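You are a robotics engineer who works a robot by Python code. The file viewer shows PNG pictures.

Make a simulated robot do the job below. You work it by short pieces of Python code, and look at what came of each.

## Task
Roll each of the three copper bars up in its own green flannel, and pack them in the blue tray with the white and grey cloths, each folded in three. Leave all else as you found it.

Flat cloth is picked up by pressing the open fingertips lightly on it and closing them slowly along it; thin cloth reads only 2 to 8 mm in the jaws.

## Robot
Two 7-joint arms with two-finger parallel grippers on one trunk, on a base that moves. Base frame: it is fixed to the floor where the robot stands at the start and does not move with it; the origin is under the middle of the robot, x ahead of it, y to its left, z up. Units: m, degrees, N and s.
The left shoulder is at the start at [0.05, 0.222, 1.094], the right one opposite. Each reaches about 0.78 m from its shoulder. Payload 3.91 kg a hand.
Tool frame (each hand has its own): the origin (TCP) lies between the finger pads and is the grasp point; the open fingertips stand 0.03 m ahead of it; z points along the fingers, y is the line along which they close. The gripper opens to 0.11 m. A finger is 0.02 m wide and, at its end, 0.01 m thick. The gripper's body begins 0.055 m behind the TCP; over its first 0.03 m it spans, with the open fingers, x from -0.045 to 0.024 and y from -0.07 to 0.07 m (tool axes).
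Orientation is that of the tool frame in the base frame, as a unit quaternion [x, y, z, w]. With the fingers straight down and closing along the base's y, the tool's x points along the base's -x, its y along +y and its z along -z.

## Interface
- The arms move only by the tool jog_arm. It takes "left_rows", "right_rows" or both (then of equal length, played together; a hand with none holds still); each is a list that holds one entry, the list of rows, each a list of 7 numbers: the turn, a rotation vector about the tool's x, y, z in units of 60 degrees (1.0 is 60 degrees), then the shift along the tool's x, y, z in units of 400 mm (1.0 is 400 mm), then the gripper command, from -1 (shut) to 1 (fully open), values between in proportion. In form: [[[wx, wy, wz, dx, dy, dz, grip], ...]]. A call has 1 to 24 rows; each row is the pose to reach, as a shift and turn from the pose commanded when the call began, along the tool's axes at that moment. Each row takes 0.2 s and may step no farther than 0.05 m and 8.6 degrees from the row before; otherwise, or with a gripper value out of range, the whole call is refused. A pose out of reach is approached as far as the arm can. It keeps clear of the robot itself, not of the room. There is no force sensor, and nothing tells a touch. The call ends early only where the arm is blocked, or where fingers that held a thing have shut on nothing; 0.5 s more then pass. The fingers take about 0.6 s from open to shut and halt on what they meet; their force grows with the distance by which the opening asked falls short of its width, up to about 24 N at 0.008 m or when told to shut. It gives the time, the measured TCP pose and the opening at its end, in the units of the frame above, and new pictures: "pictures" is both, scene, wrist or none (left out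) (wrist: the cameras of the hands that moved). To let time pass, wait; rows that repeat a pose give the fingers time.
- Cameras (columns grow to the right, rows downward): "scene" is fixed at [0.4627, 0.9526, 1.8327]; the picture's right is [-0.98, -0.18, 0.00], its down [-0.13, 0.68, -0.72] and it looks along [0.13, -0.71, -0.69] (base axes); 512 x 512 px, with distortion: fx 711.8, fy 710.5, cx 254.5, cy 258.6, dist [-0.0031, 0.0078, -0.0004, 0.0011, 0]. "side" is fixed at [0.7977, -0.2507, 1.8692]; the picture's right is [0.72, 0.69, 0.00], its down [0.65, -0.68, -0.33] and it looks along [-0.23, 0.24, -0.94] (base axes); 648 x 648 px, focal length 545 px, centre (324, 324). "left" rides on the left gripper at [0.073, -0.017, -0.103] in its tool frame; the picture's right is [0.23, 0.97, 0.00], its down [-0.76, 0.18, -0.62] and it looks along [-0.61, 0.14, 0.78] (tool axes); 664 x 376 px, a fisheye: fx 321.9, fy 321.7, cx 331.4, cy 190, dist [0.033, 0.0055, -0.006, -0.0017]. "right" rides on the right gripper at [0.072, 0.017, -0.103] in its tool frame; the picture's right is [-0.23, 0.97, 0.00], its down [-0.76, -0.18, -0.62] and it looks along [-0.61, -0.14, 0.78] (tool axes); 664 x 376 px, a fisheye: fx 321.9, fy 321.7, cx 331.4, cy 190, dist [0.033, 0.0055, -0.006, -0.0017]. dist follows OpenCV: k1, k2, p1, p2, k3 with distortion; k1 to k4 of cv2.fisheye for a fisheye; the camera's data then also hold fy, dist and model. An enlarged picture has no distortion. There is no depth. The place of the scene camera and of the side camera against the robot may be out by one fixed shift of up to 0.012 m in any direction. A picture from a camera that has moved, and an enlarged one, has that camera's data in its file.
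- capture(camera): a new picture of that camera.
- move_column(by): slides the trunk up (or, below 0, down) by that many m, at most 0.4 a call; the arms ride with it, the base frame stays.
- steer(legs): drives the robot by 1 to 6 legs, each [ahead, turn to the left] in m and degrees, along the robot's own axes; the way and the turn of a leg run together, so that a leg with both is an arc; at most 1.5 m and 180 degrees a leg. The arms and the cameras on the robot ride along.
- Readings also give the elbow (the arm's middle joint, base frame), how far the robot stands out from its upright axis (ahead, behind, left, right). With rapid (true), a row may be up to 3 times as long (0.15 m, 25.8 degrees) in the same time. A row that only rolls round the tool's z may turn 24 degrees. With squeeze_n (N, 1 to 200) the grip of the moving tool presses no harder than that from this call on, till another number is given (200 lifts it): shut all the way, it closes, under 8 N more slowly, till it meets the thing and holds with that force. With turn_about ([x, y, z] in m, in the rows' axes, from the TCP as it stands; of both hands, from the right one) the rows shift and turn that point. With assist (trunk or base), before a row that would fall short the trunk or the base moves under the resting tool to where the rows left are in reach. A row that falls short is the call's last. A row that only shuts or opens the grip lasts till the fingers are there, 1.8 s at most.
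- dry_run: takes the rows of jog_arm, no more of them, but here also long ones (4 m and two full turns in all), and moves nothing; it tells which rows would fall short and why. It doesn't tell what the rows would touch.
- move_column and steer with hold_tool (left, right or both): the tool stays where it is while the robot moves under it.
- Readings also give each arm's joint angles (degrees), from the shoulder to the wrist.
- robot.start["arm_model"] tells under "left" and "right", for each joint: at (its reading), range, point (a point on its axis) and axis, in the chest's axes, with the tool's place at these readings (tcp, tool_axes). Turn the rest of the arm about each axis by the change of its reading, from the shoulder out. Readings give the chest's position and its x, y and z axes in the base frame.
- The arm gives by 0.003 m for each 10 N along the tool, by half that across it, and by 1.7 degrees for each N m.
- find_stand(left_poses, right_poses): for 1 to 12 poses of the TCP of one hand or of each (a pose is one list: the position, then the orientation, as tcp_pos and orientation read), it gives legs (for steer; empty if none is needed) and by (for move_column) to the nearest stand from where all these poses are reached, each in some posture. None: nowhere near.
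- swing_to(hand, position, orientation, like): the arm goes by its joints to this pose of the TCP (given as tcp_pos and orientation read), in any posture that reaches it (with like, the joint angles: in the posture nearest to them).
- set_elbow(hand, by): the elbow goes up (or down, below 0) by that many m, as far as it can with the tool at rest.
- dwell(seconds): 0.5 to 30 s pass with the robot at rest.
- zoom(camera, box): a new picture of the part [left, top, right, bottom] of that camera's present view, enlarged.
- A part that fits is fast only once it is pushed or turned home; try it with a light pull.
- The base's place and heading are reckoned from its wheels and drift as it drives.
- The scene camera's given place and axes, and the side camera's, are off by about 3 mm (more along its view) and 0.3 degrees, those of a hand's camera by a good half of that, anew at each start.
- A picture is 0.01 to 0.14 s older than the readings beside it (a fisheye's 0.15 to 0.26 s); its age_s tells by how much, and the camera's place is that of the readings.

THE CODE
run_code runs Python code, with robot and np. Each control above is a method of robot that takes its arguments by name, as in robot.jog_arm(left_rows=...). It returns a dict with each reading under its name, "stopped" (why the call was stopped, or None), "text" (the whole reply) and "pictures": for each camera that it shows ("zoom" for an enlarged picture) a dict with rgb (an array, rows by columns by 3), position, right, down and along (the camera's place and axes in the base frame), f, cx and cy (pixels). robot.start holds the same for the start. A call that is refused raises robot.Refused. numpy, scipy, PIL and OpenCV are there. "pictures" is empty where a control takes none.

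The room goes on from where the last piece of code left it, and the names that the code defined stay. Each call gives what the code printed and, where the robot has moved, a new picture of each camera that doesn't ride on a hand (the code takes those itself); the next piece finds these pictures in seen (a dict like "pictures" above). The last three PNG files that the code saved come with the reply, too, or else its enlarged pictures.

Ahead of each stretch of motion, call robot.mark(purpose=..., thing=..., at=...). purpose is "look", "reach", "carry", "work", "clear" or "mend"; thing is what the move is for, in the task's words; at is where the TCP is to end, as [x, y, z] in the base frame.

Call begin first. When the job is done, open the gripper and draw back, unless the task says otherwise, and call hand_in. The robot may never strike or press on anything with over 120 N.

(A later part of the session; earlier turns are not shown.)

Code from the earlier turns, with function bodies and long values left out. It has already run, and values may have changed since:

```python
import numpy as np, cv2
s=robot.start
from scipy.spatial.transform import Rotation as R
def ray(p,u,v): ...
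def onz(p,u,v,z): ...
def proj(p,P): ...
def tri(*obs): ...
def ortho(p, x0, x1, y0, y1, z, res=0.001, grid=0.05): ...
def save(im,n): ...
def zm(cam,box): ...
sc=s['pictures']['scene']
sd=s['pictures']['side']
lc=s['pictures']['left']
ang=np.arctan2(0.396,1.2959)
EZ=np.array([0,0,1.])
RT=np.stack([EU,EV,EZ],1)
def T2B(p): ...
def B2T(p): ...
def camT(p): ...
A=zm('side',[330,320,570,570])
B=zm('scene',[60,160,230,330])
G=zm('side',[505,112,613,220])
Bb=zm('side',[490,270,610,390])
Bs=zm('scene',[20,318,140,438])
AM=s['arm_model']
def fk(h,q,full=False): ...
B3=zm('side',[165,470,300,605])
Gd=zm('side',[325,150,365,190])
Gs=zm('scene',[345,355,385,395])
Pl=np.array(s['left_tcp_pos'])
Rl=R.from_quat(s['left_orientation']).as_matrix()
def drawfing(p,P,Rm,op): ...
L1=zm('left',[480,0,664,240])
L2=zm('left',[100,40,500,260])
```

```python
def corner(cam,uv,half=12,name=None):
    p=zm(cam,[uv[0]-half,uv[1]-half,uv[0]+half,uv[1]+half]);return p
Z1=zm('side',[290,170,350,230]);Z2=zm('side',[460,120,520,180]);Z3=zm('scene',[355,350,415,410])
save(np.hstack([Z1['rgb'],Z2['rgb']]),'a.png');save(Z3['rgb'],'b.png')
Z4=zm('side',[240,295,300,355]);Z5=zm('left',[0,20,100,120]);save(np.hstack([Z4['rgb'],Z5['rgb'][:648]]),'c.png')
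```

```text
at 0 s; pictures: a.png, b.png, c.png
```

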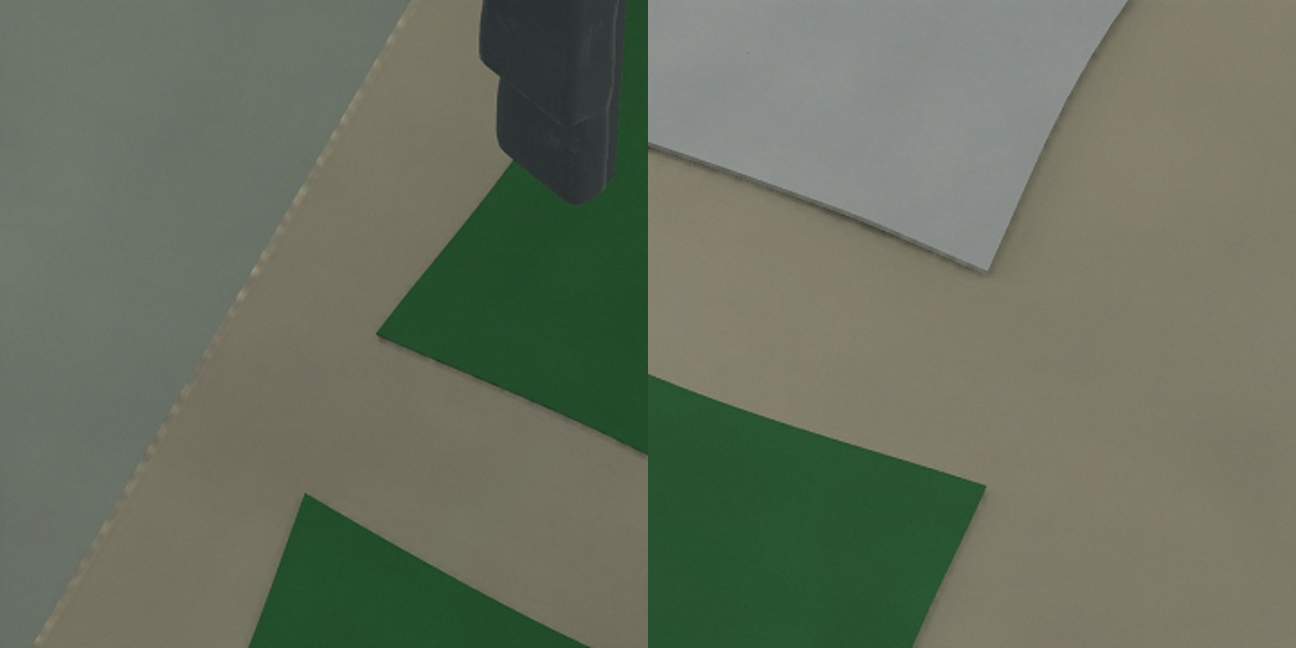

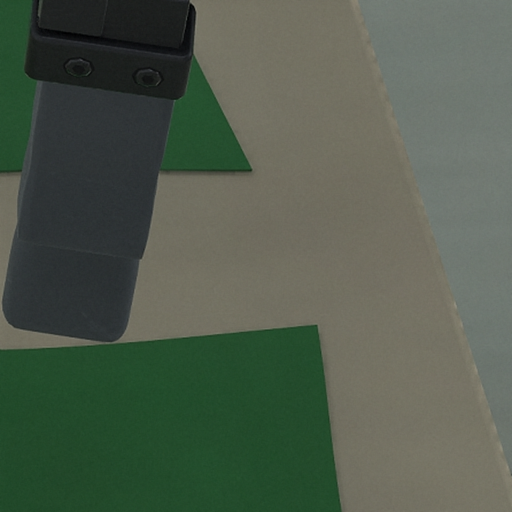

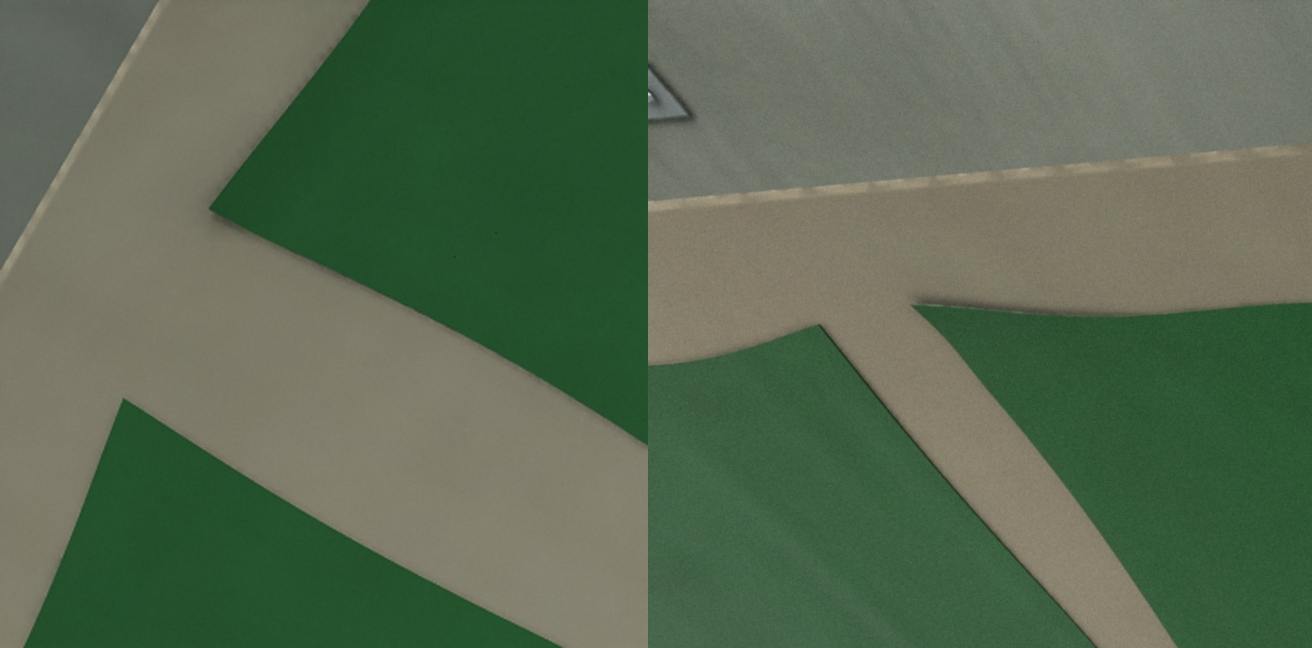

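```python
from scipy.optimize import least_squares
def corr(p,x):
    q=dict(p);Rm=R.from_rotvec(x[3:6]).as_matrix();q['position']=np.array(p['position'])+x[:3]
    for k in('right','down','along'): q[k]=Rm@np.array(p[k])
    return q
# (cam id, pic, u, v)
pts_obs=[
 [(0,Z1,377,334),(1,Z3,317,325),(2,L2,335,85),(2,L1,25,389)],
 [(0,Z1,305,494),(1,Z3,252,171),(2,L2,259,100)],
 [(0,Z2,988-648,269),(2,L1,279,624)],
 [(0,Z4,123,399),(2,Z5,819-648,324),(1,sc,349,254)],
 [(0,sd,533,60),(2,L1,497,619)],
 [(0,A,162,155),(1,B,457,347)],
 [(0,A,143,205),(1,B,448,305)],
 [(0,sd,319,524),(1,B,432,73)],
 [(0,sd,183,447),(1,sc,329,178)],
 [(0,sd,439.7,273),(1,sc,219,379),(2,lc,277,235)],
 [(0,sd,446.2,256.3),(1,sc,224,399),(2,lc,313,240)],
]
pts_obs[9]=pts_obs[9][:2];pts_obs[10]=pts_obs[10][:2]
bars_obs=[[(0,Bb,*a),(1,Bs,*b)] for a,b in [((325,38),(324,443)),((153,513),(335,33)),((481,116),(157,447)),((341,611),(166,39))]]
known=[(0,Gd,240,588,Pl+Rl@[0,-0.063,0.03]),(1,Gs,866-648,438,Pl+Rl@[0,0.063,0.03])]
X0=[tri(*[(p,u,v) for c,p,u,v in o])[0][:2] for o in pts_obs+bars_obs]
def res(x):
    cs=[x[0:6].copy(),x[6:12].copy(),x[12:18].copy()];cs[0][:3]+=x[18:21];cs[1][:3]+=x[18:21];z=x[21];r=[]
    for i,o in enumerate(pts_obs+bars_obs):
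        X=np.r_[x[23+2*i:25+2*i],z+(0.0015 if i<len(pts_obs) else x[22])]
        for c,p,u,v in o:
            oo,d=ray(corr(p,cs[c]),u,v);r+=list(np.cross(d,X-oo)/(0.0007 if p['f']>800 or c==2 else 0.0015))
    for c,p,u,v,X in known:
        oo,d=ray(corr(p,cs[c]),u,v);r+=list(np.cross(d,X-oo)/0.001)
    r+=list(x[0:3]/.003)+list(x[3:6]/.004)+list(x[6:9]/.003)+list(x[9:12]/.004)+list(x[12:15]/.001)+list(x[15:18]/.002)+list(x[18:21]/.006)+[(x[22]-0.024)/0.0007]
    return np.array(r)
sol=least_squares(res,np.r_[np.zeros(21),0.853,0.024,np.ravel(X0)])
x=sol.x;cov=np.linalg.inv(sol.jac.T@sol.jac)
print(x[:23],np.sqrt(cov[21,21]),sol.cost)
CC={'side':x[0:6].copy(),'scene':x[6:12].copy()}
for k in CC: CC[k][:3]+=x[18:21]
print(CC)
for i in range(len(X0)): print(B2T(np.r_[x[23+2*i:25+2*i],0]))
```

```text
[ 0.001  -0.0003 -0.0006  0.0011  0.0037 -0.0019 -0.0006 -0.0003  0.
  0.      0.0066  0.0013  0.0008  0.0006  0.     -0.0014 -0.0015  0.0002
  0.0015 -0.0027 -0.0022  0.8517  0.0246] 0.0011349399332372244 11.741939165497666
{'side': array([ 0.0025, -0.0031, -0.0028,  0.0011,  0.0037, -0.0019]), 'scene': array([ 0.0009, -0.0031, -0.0021,  0.    ,  0.0066,  0.0013])}
[0.0291 0.7258 0.    ]
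[0.0327 0.687  0.    ]
[0.2966 1.0194 0.    ]
[0.032  0.3965 0.    ]
[0.3022 1.2921 0.    ]
[0.3104 0.4279 0.    ]
[0.3135 0.388  0.    ]
[0.3095 0.1394 0.    ]
[0.0272 0.1465 0.    ]
[0.3147 0.6775 0.    ]
[0.3109 0.7186 0.    ]
[0.5134 0.7558 0.    ]
[0.5184 0.5565 0.    ]
[0.5742 0.7512 0.    ]
[0.5878 0.5523 0.    ]
at 0 s; pictures: none, as the robot has not moved
```

```python
from scipy.spatial.transform import Slerp
ZT=0.851
DOWN=np.array([[-1,0,0],[0,1,0],[0,0,-1.]]).T
def ori(yaw=180,pitch=0,lean=0):
    # table frame. yaw about vertical; pitch>0 fingers point to +u; lean>0 fingers point to +v
    return (R.from_rotvec([np.radians(lean),0,0])*R.from_rotvec([0,-np.radians(pitch),0])*R.from_rotvec([0,0,np.radians(yaw)])).as_matrix()@DOWN
# odometry correction: true_T = Rz(dth)*(odo_T-c)+c+d
OD={'R':np.eye(3),'t':np.zeros(3)}
def W2B(p,Rm=None):
    pb=T2B(OD['R'].T@(np.array(p,float)-OD['t']))
    return pb if Rm is None else (pb,RT@OD['R'].T@Rm)
def B2W(p,Rm=None):
    pw=OD['R']@B2T(p)+OD['t']
    return pw if Rm is None else (pw,OD['R']@RT.T@Rm)
def camW(p,name):
    if name in CC: return camT(corr(p,CC[name]))
    q=camT(p);q['position']=OD['R']@q['position']+OD['t']
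    for k in('right','down','along'): q[k]=OD['R']@q[k]
    return q
def cap(name): return camW(robot.capture(camera=name)['pictures'][name],name)
def zw(name,box): return camW(zm(name,box),name)
def zat(name,P,size):
    base=camW(s['pictures'][name],name) if name in CC else cap(name)
    uv=proj(base,P)[0];h=size/2*base['f']/np.linalg.norm(np.array(P)-base['position'])
    H,W=base['rgb'].shape[:2];h=min(h,min(H,W)/2)
    cx=np.clip(uv[0],h,W-h);cy=np.clip(uv[1],h,H-h)
    return zw(name,[cx-h,cy-h,cx+h,cy+h])
last=s
CMD={};GR={'left':1.0,'right':1.0}
def meas(h,r=None):
    r=r or last
    return np.array(r[h+'_tcp_pos'],float),R.from_quat(r[h+'_orientation']).as_matrix()
def resync(hs=('left','right')):
    for h in hs: CMD[h]=meas(h)
resync()
def cur(h): return B2W(*CMD[h])
def g_of(op): return float(np.clip(op/0.11*2-1,-1,1))
def tipP(tip,Rm): return np.array(tip,float)-0.03*Rm[:,2]
def seg(P0,R0,g0,P1,R1,g1,n=None,via=None,vmax=0.04,wmax=8.0,ease=True,gfrac=(0,1)):
    # rows (P,R,g) from pose 0 to pose 1; via = Bezier control points
    P0=np.array(P0,float);P1=np.array(P1,float)
    C=np.array([P0]+[np.array(v,float) for v in(via or[])]+[P1])
    tt=np.linspace(0,1,200);from math import comb
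    d=len(C)-1;cv=sum(comb(d,i)*(tt**i*(1-tt)**(d-i))[:,None]*C[i] for i in range(d+1))
    sl=np.r_[0,np.cumsum(np.linalg.norm(np.diff(cv,axis=0),axis=1))];Ltot=sl[-1]
    rv=R.from_matrix(R0.T@R1).as_rotvec();a=np.degrees(np.linalg.norm(rv))
    k=1.25 if ease else 1
    nmin=int(np.ceil(max(Ltot*k/vmax,a*k/wmax,1)-1e-9))
    if n is None: n=nmin
    out=[]
    for i in range(1,n+1):
        t=i/n
        if ease: t=t*t/(2*.2*.8) if t<.2 else (1-(1-t)**2/(2*.2*.8) if t>.8 else (t-.1)/.8)
        P=np.array([np.interp(t*Ltot,sl,cv[:,j]) for j in range(3)]) if Ltot>1e-9 else P0.copy()
        gt=np.clip((i/n-gfrac[0])/(gfrac[1]-gfrac[0]),0,1)
        out.append((P,R0@R.from_rotvec(rv*t).as_matrix(),g0+(g1-g0)*gt))
    return out
class Path:
    def __init__(s_,h,start=None):
        s_.h=h;s_.rows=[]
        s_.P,s_.R=cur(h) if start is None else start[:2];s_.g=GR[h] if start is None else start[2]
    def to(s_,P=None,Rm=None,op=None,**k):
        P=s_.P if P is None else np.array(P,float);Rm=s_.R if Rm is None else Rm;g=s_.g if op is None else g_of(op)
        s_.rows+=seg(s_.P,s_.R,s_.g,P,Rm,g,**k);s_.P,s_.R,s_.g=P,Rm,g;return s_
    def by(s_,d,**k): return s_.to(s_.P+np.array(d,float),**k)
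    def tip(s_,t,Rm=None,op=None,**k):
        Rm=s_.R if Rm is None else Rm
        return s_.to(tipP(t,Rm),Rm,op,**k)
    def hold(s_,n): s_.rows+=[(s_.P,s_.R,s_.g)]*n;return s_
def mkrows(h,rows):
    P0,R0=CMD[h];out=[]
    for P,Rm,g in rows:
        Pb,Rb=W2B(P,Rm)
        out.append([float(v) for v in np.r_[R.from_matrix(R0.T@Rb).as_rotvec()/np.radians(60),R0.T@(Pb-P0)/0.4,np.clip(g,-1,1)]])
    return out
def status():
    for h in('left','right'):
        Pm,Rm=meas(h);Pc,Rc=CMD[h]
        print(h,'tcp',B2W(Pm),'err mm',np.round(RT.T@(Pm-Pc)*1000,1),'deg',round(np.degrees(R.from_matrix(Rc.T@Rm).magnitude()),1),'open',last[h+'_opening'],'q',np.round(last[h+'_joint angles']).astype(int))
    print('t',last['t'],'base',basepose(),'chest z',last['chest position'][2])
def basepose():
    x,y,th=last['robot x, y, heading'];p=B2W([x,y,0])
    return np.array([p[0],p[1],th-np.degrees(ang)+np.degrees(np.arctan2(OD['R'][1,0],OD['R'][0,0]))])
def run(*paths,quiet=False,**kw):
    global last
    n=max(len(p.rows) for p in paths)
    for p in paths: p.hold(n-len(p.rows))
    for i in range(0,n,24):
        a={p.h+'_rows':[mkrows(p.h,p.rows[i:i+24])] for p in paths}
        last=robot.jog_arm(**a,**kw)
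        for p in paths:
            P,Rm,g=p.rows[i:i+24][-1];CMD[p.h]=W2B(P,Rm);GR[p.h]=g
        if last['stopped']:
            print('STOPPED',last['stopped']);print(last['text'][:900]);status();resync([p.h for p in paths]);raise RuntimeError('stopped')
    if not quiet: status()
    return last
def dry(*paths):
    n=max(len(p.rows) for p in paths);idx=np.unique(np.linspace(0,n-1,min(n,24)).round().astype(int))
    a={p.h+'_rows':[mkrows(p.h,[p.rows[min(i,len(p.rows)-1)] for i in idx])] for p in paths}
    r=robot.dry_run(**a);print('dry',n,'rows:',r['text'][:700]);return r
def mark(purpose,thing,at): robot.mark(purpose=purpose,thing=thing,at=[float(v) for v in W2B(at)])
def drive(legs,**k):
    global last
    last=robot.steer(legs=legs,**k);resync();print('stopped',last['stopped']);status()
def column(by,**k):
    global last
    last=robot.move_column(by=by,**k);resync();print('stopped',last['stopped']);status()
def ik(h,base,zc,P,Rm,q0=None,w=0.002):
    Rb=R.from_rotvec([0,0,np.radians(base[2])]).as_matrix()
    Pc=Rb.T@(np.array(P)-[base[0],base[1],zc]);Rc=Rb.T@Rm
    lo,hi=np.array(AM[h]['range']).T
    ref=np.array([70,45,-70,70,-70,70,0.]) if q0 is None else np.array(q0,float)
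    def f(q):
        p,r=fk(h,q);return np.r_[(p-Pc)*100,R.from_matrix(r.T@Rc).as_rotvec()*30,(q-ref)*w*np.array([1,1,1,1,1,1,.1])]
    so=least_squares(f,np.clip(ref,lo+3,hi-3),bounds=(lo+2,hi-2));q=so.x;p,r,pts,_=fk(h,q,True)
    return np.round(q).astype(int),round(np.linalg.norm(p-Pc)*1000,1),round(np.degrees(R.from_matrix(r.T@Rc).magnitude()),1),np.round(pts[3],2),np.round(pts[5],2)
status()
scW=camW(sc,'scene');sdW=camW(sd,'side')
print('fence',onz(scW,345,170,0),onz(scW,510,160,0))
b3=[onz(camW(B3,'side'),*p,ZT+0.024) for p in((51,225),(40,266),(592,354),(582,398))];print(np.array(b3),np.mean(b3,0))
for base in([-0.10,0.548,-17],[-0.13,0.53,-27],[-0.16,0.52,-35]):
    print(base)
    for nm,h,P,Rm in[('bar2','left',[0.581,0.652,0.883],ori(90,0,-10)),('bar1','left',[0.516,0.656,0.883],ori(90)),('C','left',[0.222,0.845,0.885],ori(90)),('B','left',[0.222,0.56,0.885],ori(90)),('bar3','right',[0.177,0.055,0.883],ori(-166)),('A','right',[0.222,0.265,0.885],ori(-90))]:
        print('  ',nm,*ik(h,base,1.094,P,Rm))
print(robot.find_stand(left_poses=[list(map(float,np.r_[T2B([0.581,0.652,0.883]),R.from_matrix(RT@ori(90)).as_quat()]))])['text'])
```

```text
left tcp [0.0963 0.7534 1.0135] err mm [0. 0. 0.] deg 0.0 open 0.11 q [ 113   56  -98  106  -75   97 -130]
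right tcp [-0.2319  0.2084  0.9999] err mm [0. 0. 0.] deg 0.0 open 0.11 q [  54  100  -34  132  -72  101 -143]
t 0.0 base [ -0.3787   0.6299 -16.9921] chest z 1.0937
fence [-0.3278 -1.0029  0.    ] [-1.0598 -1.0006  0.    ]
[[0.084  0.0405 0.875 ]
 [0.0878 0.027  0.875 ]
 [0.277  0.0888 0.875 ]
 [0.2805 0.0746 0.875 ]] [0.1823 0.0577 0.875 ]
[-0.1, 0.548, -17]
   bar2 [ 86  27 -84  34 -86  85 -67] 0.0 0.0 [ 0.32  0.34 -0.02] [ 0.61  0.33 -0.02]
   bar1 [ 85  39 -86  66 -94  90 -46] 0.0 0.0 [ 0.29  0.4  -0.02] [ 0.56  0.28 -0.02]
   C [ 66 111 -76 141 -91  78 -42] 0.0 0.0 [-0.03  0.51  0.04] [ 0.22  0.38 -0.02]
   B [ 82  39 -86 131 -96  93  18] 0.0 0.0 [ 0.29  0.39 -0.03] [ 0.3   0.11 -0.02]
   bar3 [ 73  75 -74 103 -94  91  -4] 0.0 0.0 [ 0.14 -0.5  -0.02] [ 0.41 -0.39 -0.02]
   A [ 81  49 -83 116 -95  93 -40] 0.0 0.0 [ 0.26 -0.43 -0.03] [ 0.39 -0.18 -0.02]
[-0.13, 0.53, -27]
   bar2 [ 84  44 -82  38 -87  86 -69] 0.0 0.0 [ 0.28  0.41 -0.02] [ 0.56  0.46 -0.02]
   bar1 [ 82  55 -82  70 -95  90 -49] 0.0 0.0 [ 0.23  0.46 -0.02] [ 0.52  0.41 -0.02]
   C [ 66 128 -82 137 -88  72 -53] 0.0 0.0 [-0.1   0.47  0.07] [ 0.17  0.44 -0.02]
   B [ 76  58 -80 137 -96  94  15] 0.0 0.0 [ 0.22  0.46 -0.04] [ 0.3   0.19 -0.02]
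   bar3 [ 82  52 -82  90 -95  91  -4] 0.0 0.0 [ 0.25 -0.44 -0.03] [ 0.49 -0.28 -0.02]
   A [ 85  28 -88  99 -94  91 -46] 0.0 0.0 [ 0.32 -0.34 -0.02] [ 0.43 -0.08 -0.02]
[-0.16, 0.52, -35]
   bar2 [ 84  52 -81  33 -86  87 -75] 0.0 0.0 [ 0.25  0.44 -0.02] [ 0.51  0.56 -0.02]
   bar1 [ 80  66 -78  68 -95  90 -54] 0.0 0.0 [ 0.19  0.49 -0.02] [ 0.48  0.5  -0.02]
   C [ 65 138 -87 132 -85  68 -61] 0.0 0.0 [-0.14  0.44  0.09] [ 0.13  0.49 -0.02]
   B [ 71  74 -75 139 -95  92   9] 0.0 0.0 [ 0.15  0.5  -0.03] [ 0.29  0.25 -0.02]
   bar3 [ 86  32 -87  73 -94  90  -8] 0.0 0.0 [ 0.31 -0.36 -0.02] [ 0.54 -0.19 -0.02]
   A [ 87  10 -90  81 -92  89 -54] 0.0 0.0 [ 0.35 -0.26 -0.01] [ 0.46  0.01 -0.02]
legs: None
by: None
at 0 s; pictures: scene, side
```

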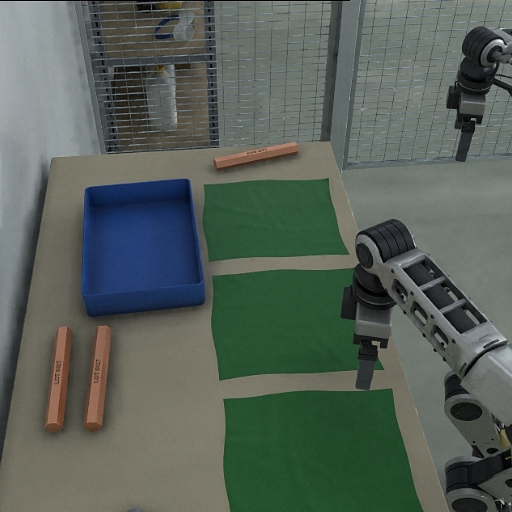

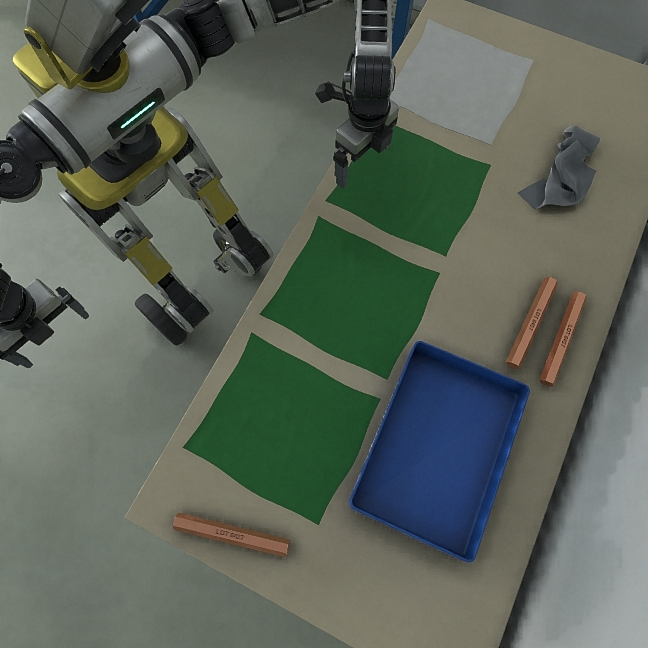

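```python
def fs(l=None,r=None):
    a={}
    for k,v in(('left_poses',l),('right_poses',r)):
        if v: a[k]=[list(map(float,np.r_[W2B(P,Rm)[0],R.from_matrix(W2B(P,Rm)[1]).as_quat()])) for P,Rm in v]
    o=robot.find_stand(**a);b=basepose().copy()
    if o['legs'] is None: return None
    for d,t in o['legs']:
        t_=np.radians(t);th=np.radians(b[2])
        ch=d if abs(t)<1e-6 else 2*d/t_*np.sin(t_/2)
        b[0]+=ch*np.cos(th+t_/2);b[1]+=ch*np.sin(th+t_/2);b[2]+=t
    return o['legs'],o['by'],b
for u in(0.40,0.45,0.48,0.516,0.55,0.581):
    print(u,fs(l=[([u,0.652,0.883],ori(90))]))
for p in(10,20,30):
    print(p,fs(l=[(tipP([0.581,0.652,0.853],ori(90,p)),ori(90,p))]))
save(zm('left',[180,0,480,60])['rgb'],'a.png')
save(zm('right',[380,0,664,376])['rgb'],'b.png')
```

```text
0.4 ([[0.225, 0.0]], 0.0, array([ -0.1635,   0.5641, -16.9921]))
0.45 ([[0.0, -18.4], [0.2372, 0.0], [0.0, 3.4]], 0.0, array([ -0.1853,   0.4925, -31.9921]))
0.48 ([[0.0, 26.6], [0.1677, 0.0], [0.0, -86.6]], 0.0, array([ -0.2133,   0.6578, -76.9921]))
0.516 ([[0.0, 26.6], [0.1677, 0.0], [0.0, -86.6]], 0.0, array([ -0.2133,   0.6578, -76.9921]))
0.55 ([[0.0, 26.6], [0.1677, 0.0], [0.0, -86.6]], 0.0, array([ -0.2133,   0.6578, -76.9921]))
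0.581 None
10 ([[0.0, 26.6], [0.1677, 0.0], [0.0, -86.6]], 0.0, array([ -0.2133,   0.6578, -76.9921]))
20 ([[0.0, 26.6], [0.1677, 0.0], [0.0, -86.6]], 0.0, array([ -0.2133,   0.6578, -76.9921]))
30 ([[0.0, 26.6], [0.1677, 0.0], [0.0, -86.6]], 0.0, array([ -0.2133,   0.6578, -76.9921]))
at 0 s; pictures: scene, side, a.png, b.png
```

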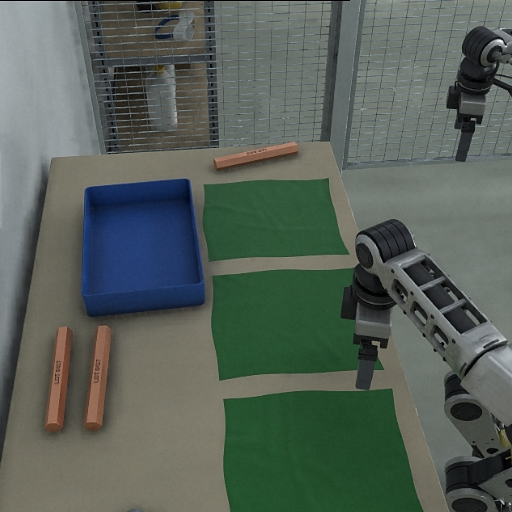

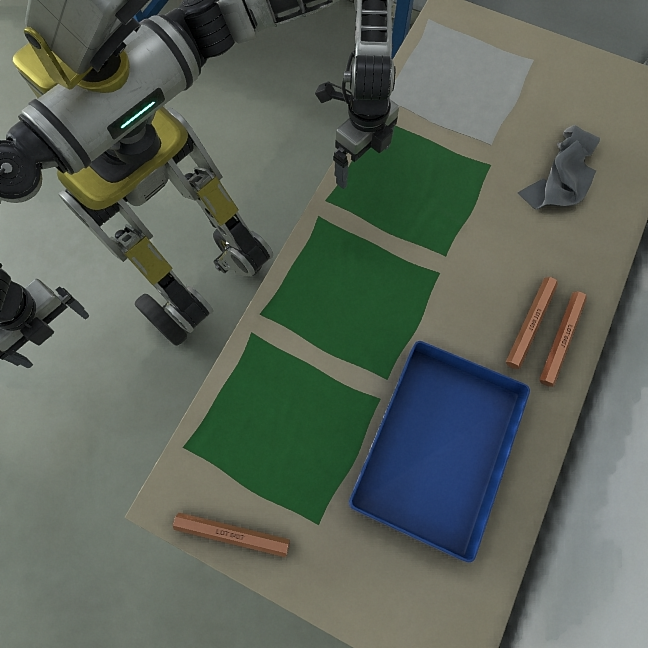

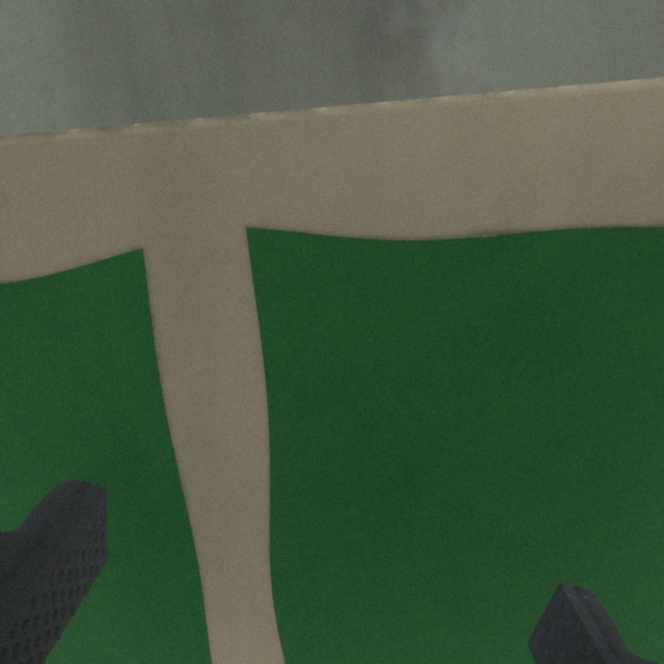

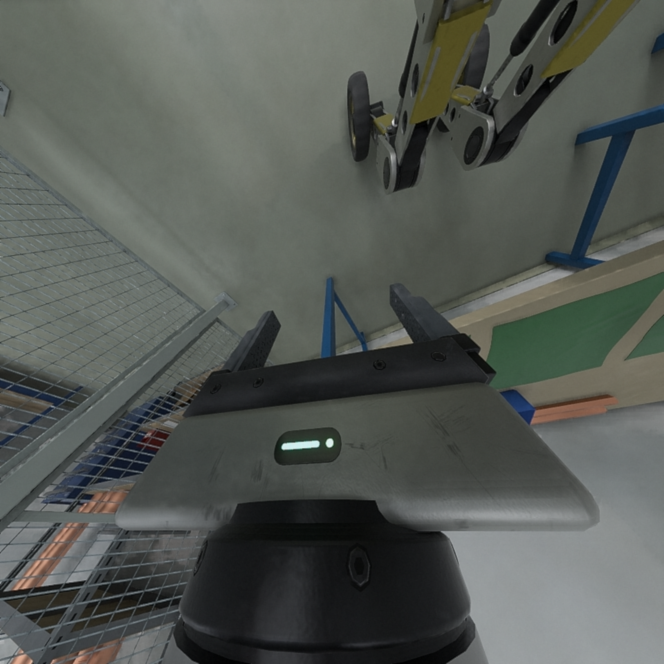

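```python
for u in(0.38,0.40,0.41,0.42,0.43,0.44,0.46,0.48,0.5):
    print(u,fs(l=[([u,0.8,0.883],ori(90))],r=[([u,0.4,0.883],ori(-90))]))
save(zm('right',[480,60,664,260])['rgb'],'a.png')
save(zm('side',[40,70,240,270])['rgb'],'b.png')
save(zm('right',[420,0,664,30])['rgb'],'c.png')
```

```text
0.38 ([[0.0, 18.4], [0.2372, 0.0], [0.0, -3.4]], 0.0, array([-0.1415,  0.6357, -1.9921]))
0.4 ([[0.0, 18.4], [0.2372, 0.0], [0.0, -3.4]], 0.0, array([-0.1415,  0.6357, -1.9921]))
0.41 ([[0.0, 18.4], [0.2372, 0.0], [0.0, -3.4]], 0.0, array([-0.1415,  0.6357, -1.9921]))
0.42 ([[0.0, 18.4], [0.2372, 0.0], [0.0, -3.4]], 0.0, array([-0.1415,  0.6357, -1.9921]))
0.43 ([[0.0, 18.4], [0.2372, 0.0], [0.0, -3.4]], 0.0, array([-0.1415,  0.6357, -1.9921]))
0.44 ([[0.0, 18.4], [0.2372, 0.0], [0.0, -3.4]], 0.0, array([-0.1415,  0.6357, -1.9921]))
0.46 None
0.48 None
0.5 None
at 0 s; pictures: scene, side, a.png, b.png, c.png
```

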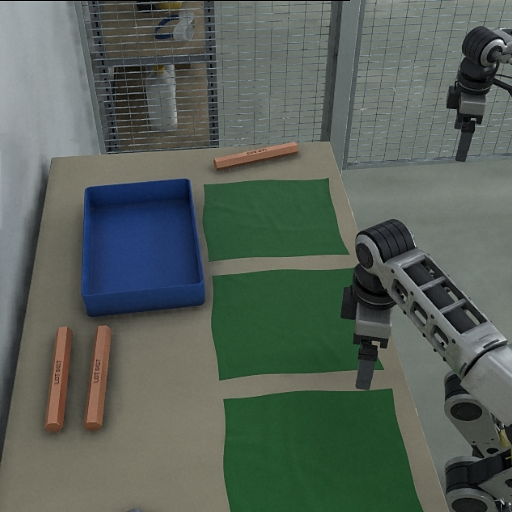

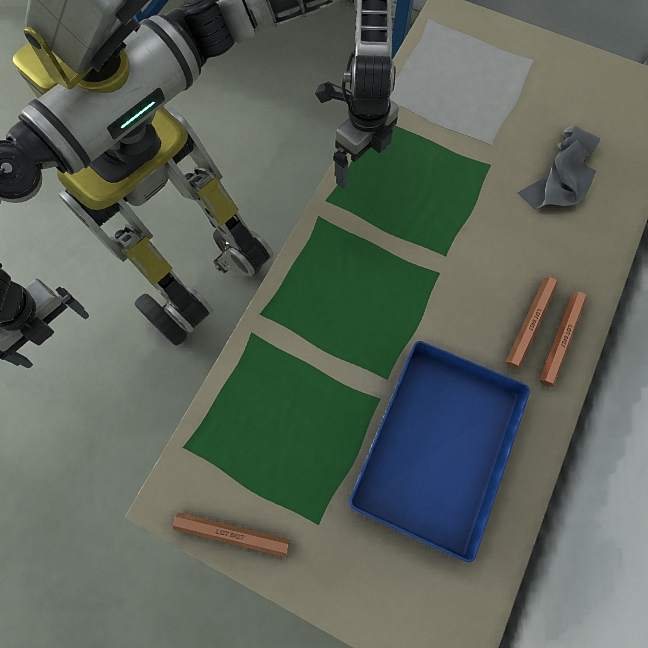

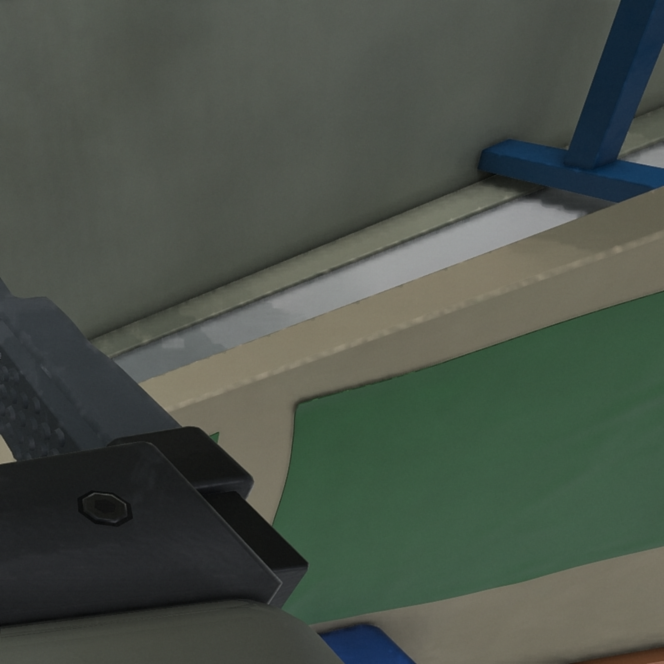

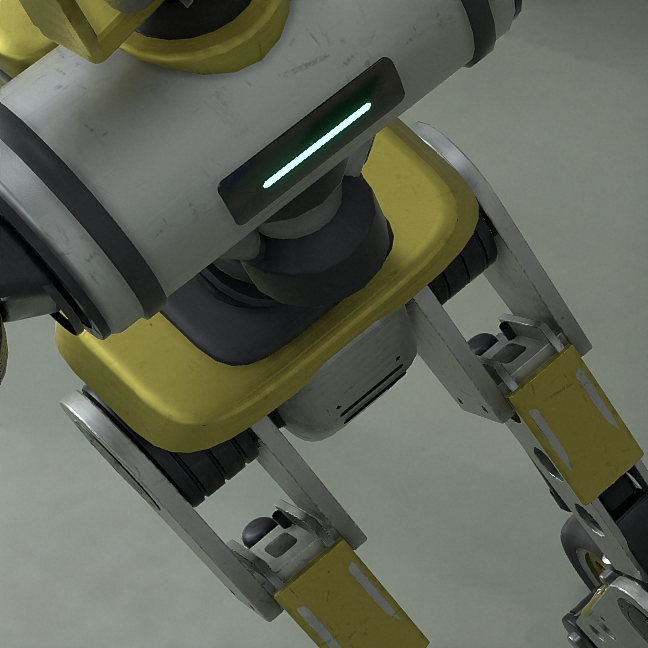

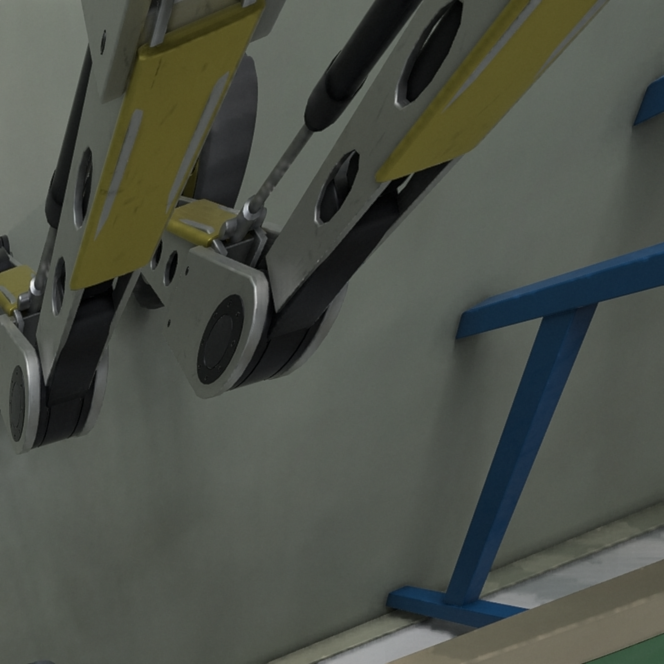

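```python
for z in(0.82,0.86,0.9,0.94): print(onz(sd,152.7,154.9,z))
mark('reach','copper bars',[0.35,0.537,1.013])
drive([[0.255,-13]])
print(last['text'][:600])
```

```text
[-0.0199  0.0406  0.82  ]
[0.0113 0.0295 0.86  ]
[0.0425 0.0184 0.9   ]
[0.0736 0.0073 0.94  ]
stopped stopped in leg 1: the robot was blocked (the scanner: something stands in the base's way); the commanded pose is now the measured one
left tcp [0.3226 0.5675 1.0132] err mm [0. 0. 0.] deg 0.0 open 0.11 q [ 113   56  -98  106  -75   97 -130]
right tcp [-0.1078  0.0988  0.9999] err mm [0. 0. 0.] deg 0.0 open 0.11 q [  54  100  -34  132  -72  101 -143]
t 6.3 base [ -0.1657   0.546  -28.3921] chest z 1.0937
t: 6.3
left_tcp_pos: [0.6894, 0.1424, 1.0132]
left_orientation: [0.099, 0.995, 0.0, 0.0]
left_opening: 0.11
left_joint angles: [113.2, 56.1, -98.5, 105.6, -74.7, 97.0, -130.5]
left_elbow: [0.534, 0.382, 1.163]
right_tcp_pos: [0.4147, -0.4316, 0.9999]
right_orientation: [0.098, 0.995, -0.003, 0.001]
right_opening: 0.11
right_joint angles: [54.1, 99.8, -34.4, 132.4, -72.2, 100.8, -143.0]
right_elbow: [0.152, -0.536, 1.13]
trunk travel left (down, up): [-0.336, 0.147]
robot x, y, heading: [0.2287, -0.0209, -11.4]
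stands out: [0.47, 0.29, 0.52, 0.58]
chest position: [0.2282, -0.0232, 1.0937]
chest
at 6 s; pictures: scene, side
```

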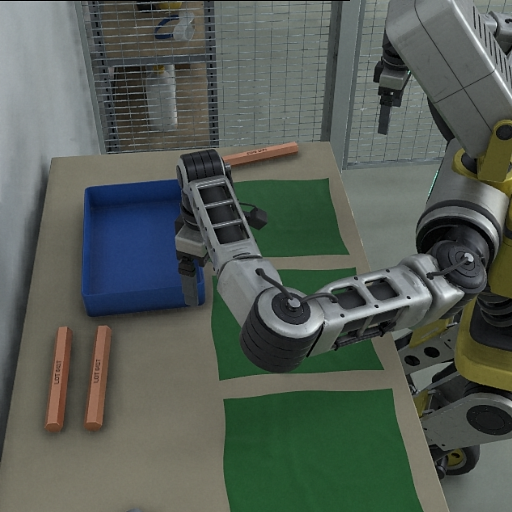

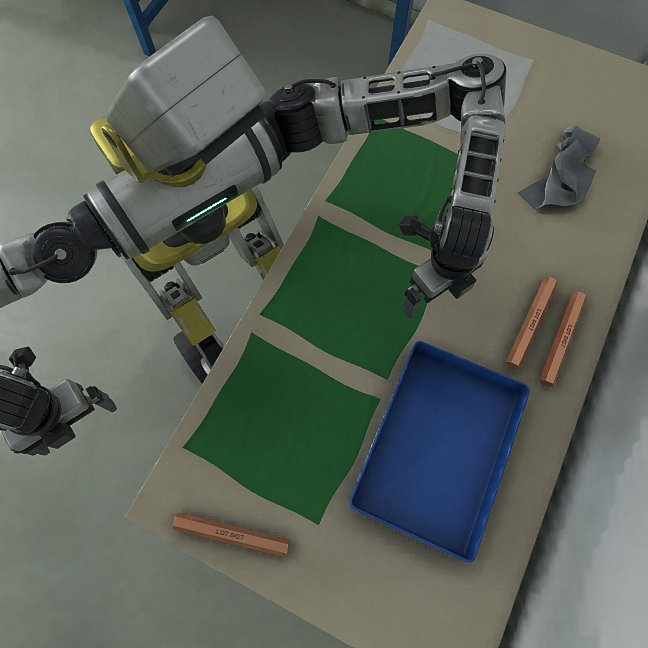

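```python
def chk(hs=('left','right'),size=0.16):
    ims=[]
    for h in hs:
        P,Rm=B2W(*meas(h));row=[]
        for c in('side','scene'):
            p=zat(c,P+0.01*Rm[:,2],size);row.append(cv2.resize(drawfing(p,P,Rm,last[h+'_opening']),(600,600)))
        ims.append(np.hstack(row))
    return np.vstack(ims)
save(chk(),'a.png')
pl=cap('left');pd=cap('side')
o1=ortho(pl,0.0,0.5,0.2,0.9,ZT+.0015,grid=0.05);o2=ortho(sdW,0.0,0.5,0.2,0.9,ZT+.0015,grid=0.05)
save(np.vstack([o1,o2]),'b.png')
b=basepose()
for nm,h,P,Rm in[('bar2','left',[0.581,0.652,0.883],ori(90,0,-10)),('bar2','left',tipP([0.581,0.652,0.853],ori(90,6,-8)),ori(90,6,-8)),('bar1','left',[0.516,0.656,0.883],ori(90)),('C','left',[0.222,0.845,0.885],ori(90)),('B','left',[0.222,0.56,0.885],ori(90)),('bar3','right',[0.177,0.055,0.883],ori(-76)),('A','right',[0.222,0.265,0.885],ori(-90))]:
    print('  ',nm,*ik(h,b,1.094,P,Rm))
```

```text
bar2 [ 87  29 -84   8 -85  86 -83] 8.2 1.0 [ 0.32  0.35 -0.01] [ 0.58  0.47 -0.02]
   bar2 [ 86  40 -84  30 -89  81 -71] 0.0 0.0 [ 0.29  0.4  -0.02] [ 0.57  0.46 -0.02]
   bar1 [ 85  49 -84  56 -94  90 -55] 0.0 0.0 [ 0.26  0.43 -0.02] [ 0.55  0.42 -0.02]
   C [ 66 122 -80 133 -88  74 -50] 0.0 0.0 [-0.08  0.49  0.06] [ 0.2   0.45 -0.02]
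   B [ 77  57 -80 129 -96  94  10] 0.0 0.0 [ 0.22  0.46 -0.04] [ 0.33  0.2  -0.02]
   bar3 [  84   42  -85   75  -94   90 -100] 0.0 0.0 [ 0.28 -0.41 -0.02] [ 0.53 -0.27 -0.02]
   A [ 87  22 -89  86 -93  90 -54] 0.0 0.0 [ 0.33 -0.31 -0.02] [ 0.47 -0.06 -0.02]
at 6 s; pictures: a.png, b.png
```

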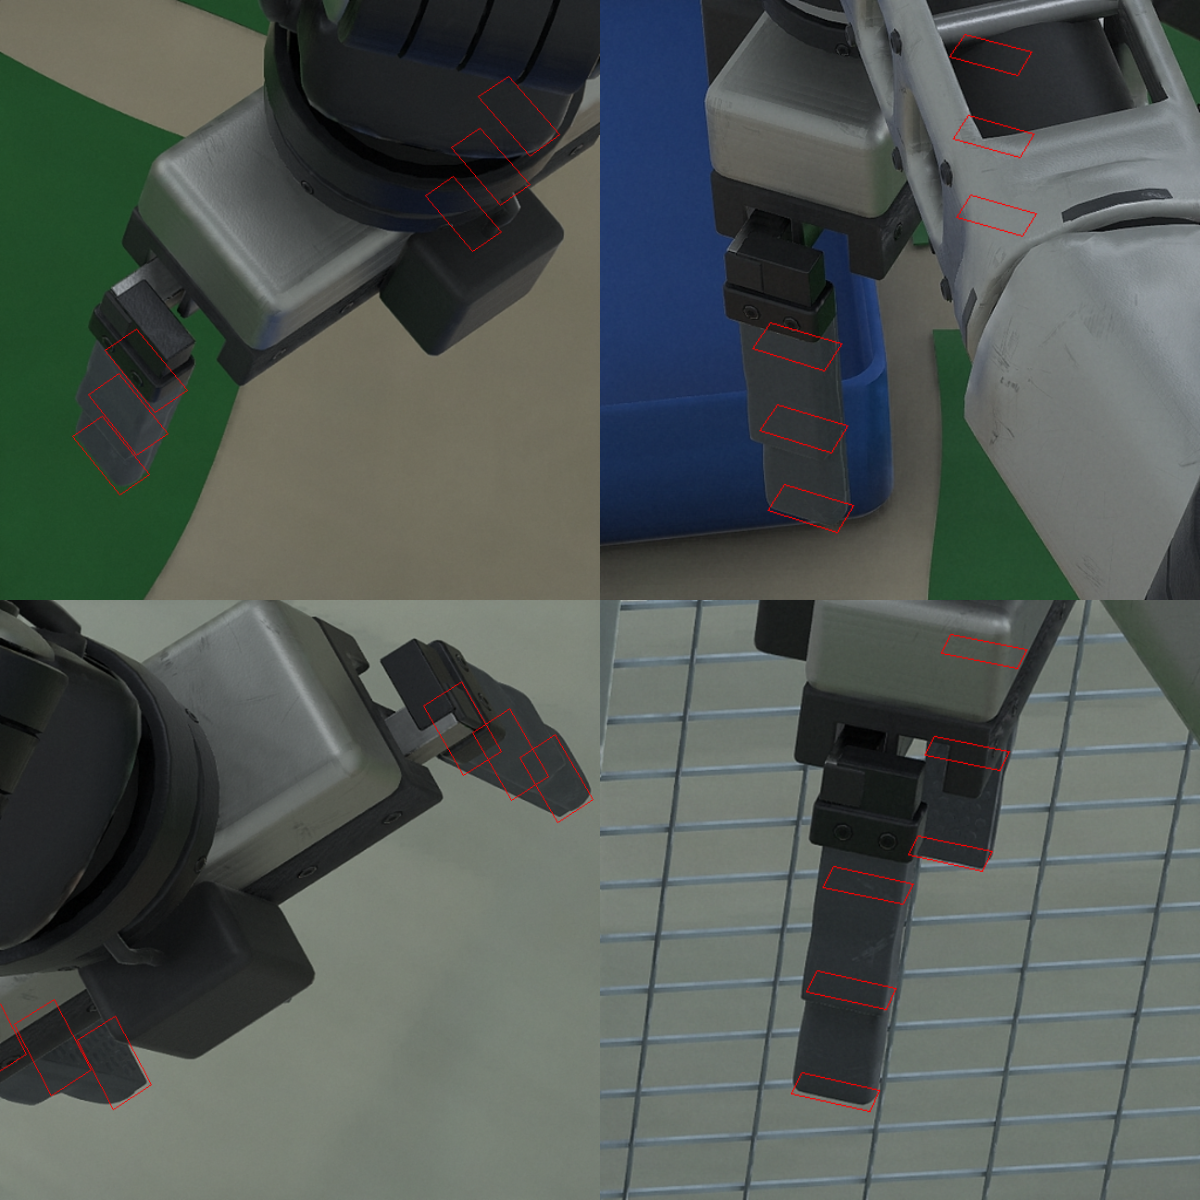

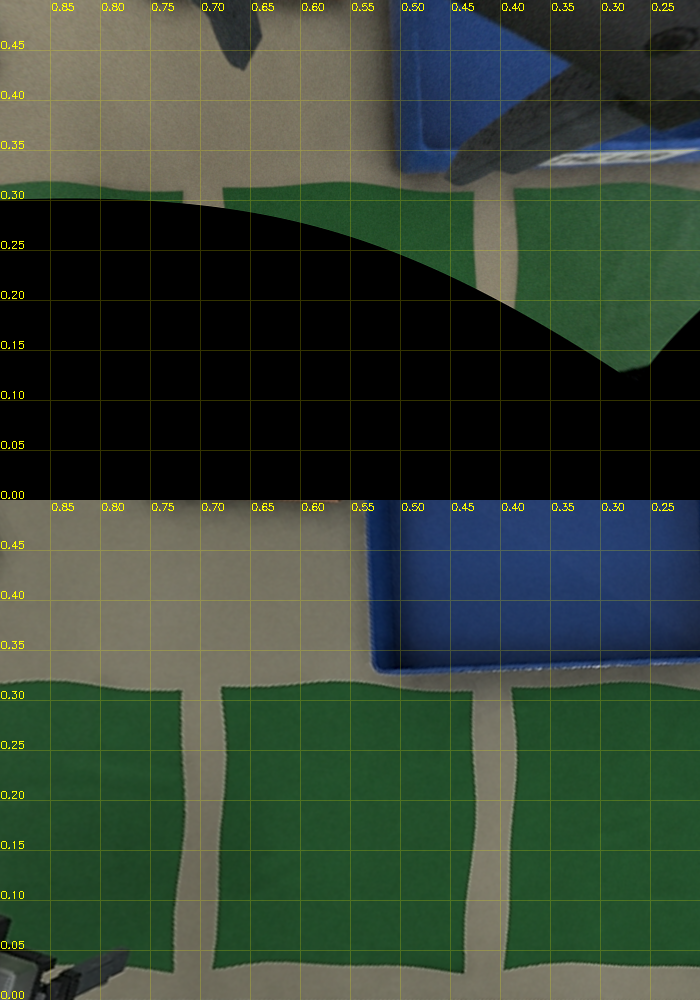

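```python
OD['t']=np.array([0.001,0.001,0.0])
ZG=ZT+0.003
Lp=Path('left').tip([0.516,0.656,ZG+0.05],ori(87.5),op=0.052,via=[[0.50,0.65,1.02]],n=18).tip([0.516,0.656,ZG],n=5)
Rp=Path('right').tip([0.1823,0.0577,ZG+0.05],ori(-166),op=0.052,via=[[0.17,0.06,1.02]],n=22)
Rp.tip([0.1823,0.0577,ZG],n=5)
print(len(Lp.rows),len(Rp.rows))
def chkrows(p):
    P,Rm=cur(p.h);mx=0;ma=0
    for a,b,g in p.rows:
        mx=max(mx,np.linalg.norm(a-P));ma=max(ma,np.degrees(R.from_matrix(Rm.T@b).magnitude()));P,Rm=a,b
    return round(mx,3),round(ma,1)
print(chkrows(Lp),chkrows(Rp))
Lp=Path('left').tip([0.516,0.656,ZG+0.05],ori(87.5),op=0.052,via=[[0.50,0.65,1.02]],n=20).tip([0.516,0.656,ZG],n=4)
Rp=Path('right').tip([0.1823,0.0577,ZG+0.05],ori(-166),op=0.052,via=[[0.17,0.06,1.02]],n=20).tip([0.1823,0.0577,ZG],n=4)
print(chkrows(Lp),chkrows(Rp))
r=dry(Lp,Rp)
```

```text
23 27
(np.float64(0.017), np.float64(8.0)) (np.float64(0.018), np.float64(7.8))
(np.float64(0.016), np.float64(7.2)) (np.float64(0.02), np.float64(8.6))
dry 24 rows: every row is in reach
at 6 s; pictures: scene, side
```

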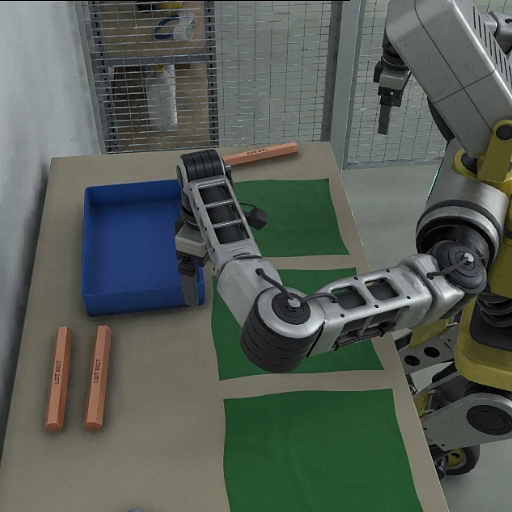

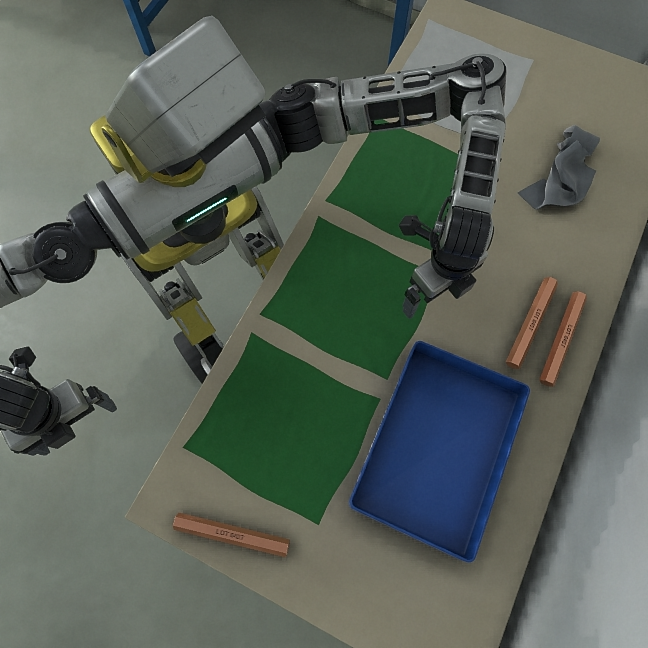

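```python
mark('reach','copper bars',[0.516,0.656,ZG+0.03])
Lp=Path('left').tip([0.516,0.656,ZG+0.035],ori(87.5),op=0.052,via=[[0.516,0.656,1.03]],n=21)
Rp=Path('right').tip([0.1823,0.0577,ZG+0.035],ori(-166),op=0.052,via=[[0.1823,0.0577,1.03]],n=21)
run(Lp,Rp)
def drawbar(p,c,yaw,z0,im=None):
    im=p['rgb'].copy() if im is None else im
    ax=np.array([-np.sin(np.radians(yaw)),np.cos(np.radians(yaw)),0]);n=np.array([ax[1],-ax[0],0])
    for k in range(6):
        o=np.array([c[0],c[1],z0+0.012])+0.01386*(np.cos(k*np.pi/3)*n+np.sin(k*np.pi/3)*EZ)
        if k<4: cv2.polylines(im,[np.round(proj(p,[o+ax*t for t in np.linspace(-.1,.1,20)])).astype(np.int32)],False,(0,255,255),1)
    return im
pl=cap('left');pr=cap('right')
save(np.vstack([drawbar(pl,(0.581,0.652),0,ZT,drawbar(pl,(0.516,0.656),-2.5,ZT)),drawbar(pr,(0.1823,0.0577),-76,ZT)]),'a.png')
```

```text
left tcp [0.5164 0.6557 0.9188] err mm [ 0.4 -0.3 -0.2] deg 0.4 open 0.0521 q [  99   49 -106   56  -80   86  -58]
right tcp [0.1821 0.0572 0.9188] err mm [-0.2 -0.5 -0.2] deg 0.3 open 0.0521 q [ 84  41 -78  74 -96  97 -10]
t 10.7 base [ -0.1647   0.547  -28.3921] chest z 1.0946
at 11 s; pictures: scene, side, a.png
```

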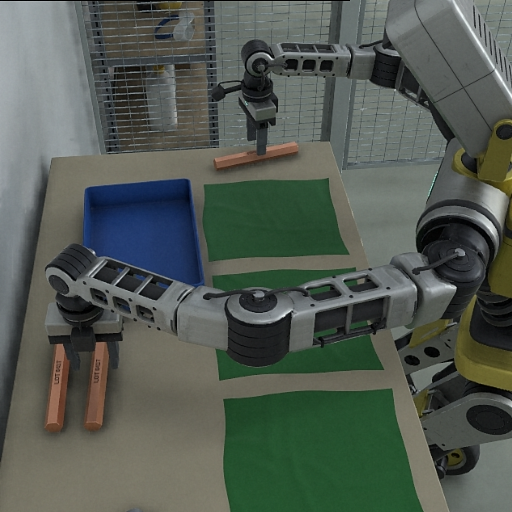

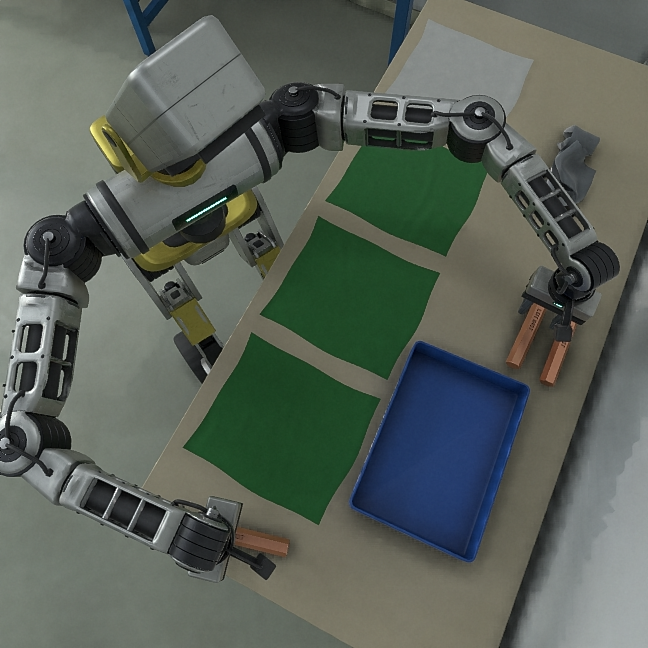

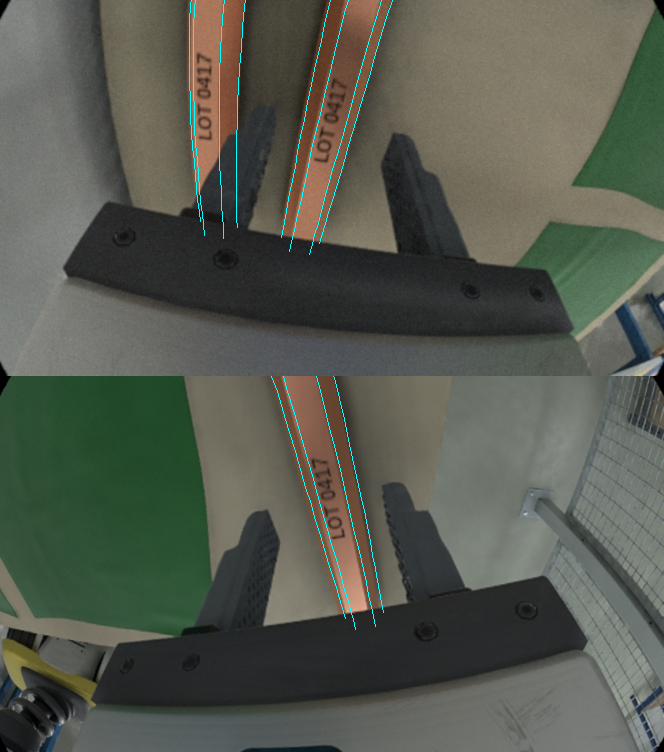

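```python
Lp=Path('left').tip([0.516,0.656,ZG],n=4).to(op=0.02,n=3).to(op=0,n=1).hold(1)
Rp=Path('right').tip([0.1823,0.0577,ZG],n=4).to(op=0.02,n=3).to(op=0,n=1).hold(1)
run(Lp,Rp)
mark('carry','copper bars onto their green flannels',[0.227,0.554,ZG+0.0315])
Lp=Path('left').tip([0.227,0.554,ZG+0.02],ori(90),via=[[0.516,0.656,1.02],[0.25,0.62,1.02],[0.227,0.554,0.99]],n=16)
Rp=Path('right').tip([0.227,0.263,ZG+0.02],ori(-90),via=[[0.1823,0.0577,0.97],[0.227,0.263,0.97]],n=16)
print(chkrows(Lp),chkrows(Rp))
if 'every row' in dry(Lp,Rp)['text'] and min(last['left_opening'],last['right_opening'])>0.018:
    run(Lp,Rp)
save(np.vstack([cap('left')['rgb'],cap('right')['rgb']]),'a.png')
```

```text
left tcp [0.5167 0.6561 0.884 ] err mm [0.7 0.1 0. ] deg 0.2 open 0.0285 q [  95   49 -106   56  -80   82  -58]
right tcp [0.1821 0.0571 0.8839] err mm [-0.2 -0.6 -0.1] deg 0.3 open 0.0285 q [ 81  41 -79  74 -98  93 -10]
t 13.3 base [ -0.1647   0.547  -28.3921] chest z 1.0946
(np.float64(0.033), np.float64(0.2)) (np.float64(0.021), np.float64(5.9))
dry 16 rows: every row is in reach
left tcp [0.2273 0.5546 0.9041] err mm [0.3 0.6 0.1] deg 0.3 open 0.0285 q [ 108   56 -110  128  -85   80    9]
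right tcp [0.2273 0.2626 0.9039] err mm [ 0.3 -0.4 -0.1] deg 0.3 open 0.0285 q [ 84  21 -81  85 -96  96 -54]
t 17.6 base [ -0.1647   0.547  -28.3921] chest z 1.0935
at 18 s; pictures: scene, side, a.png
```

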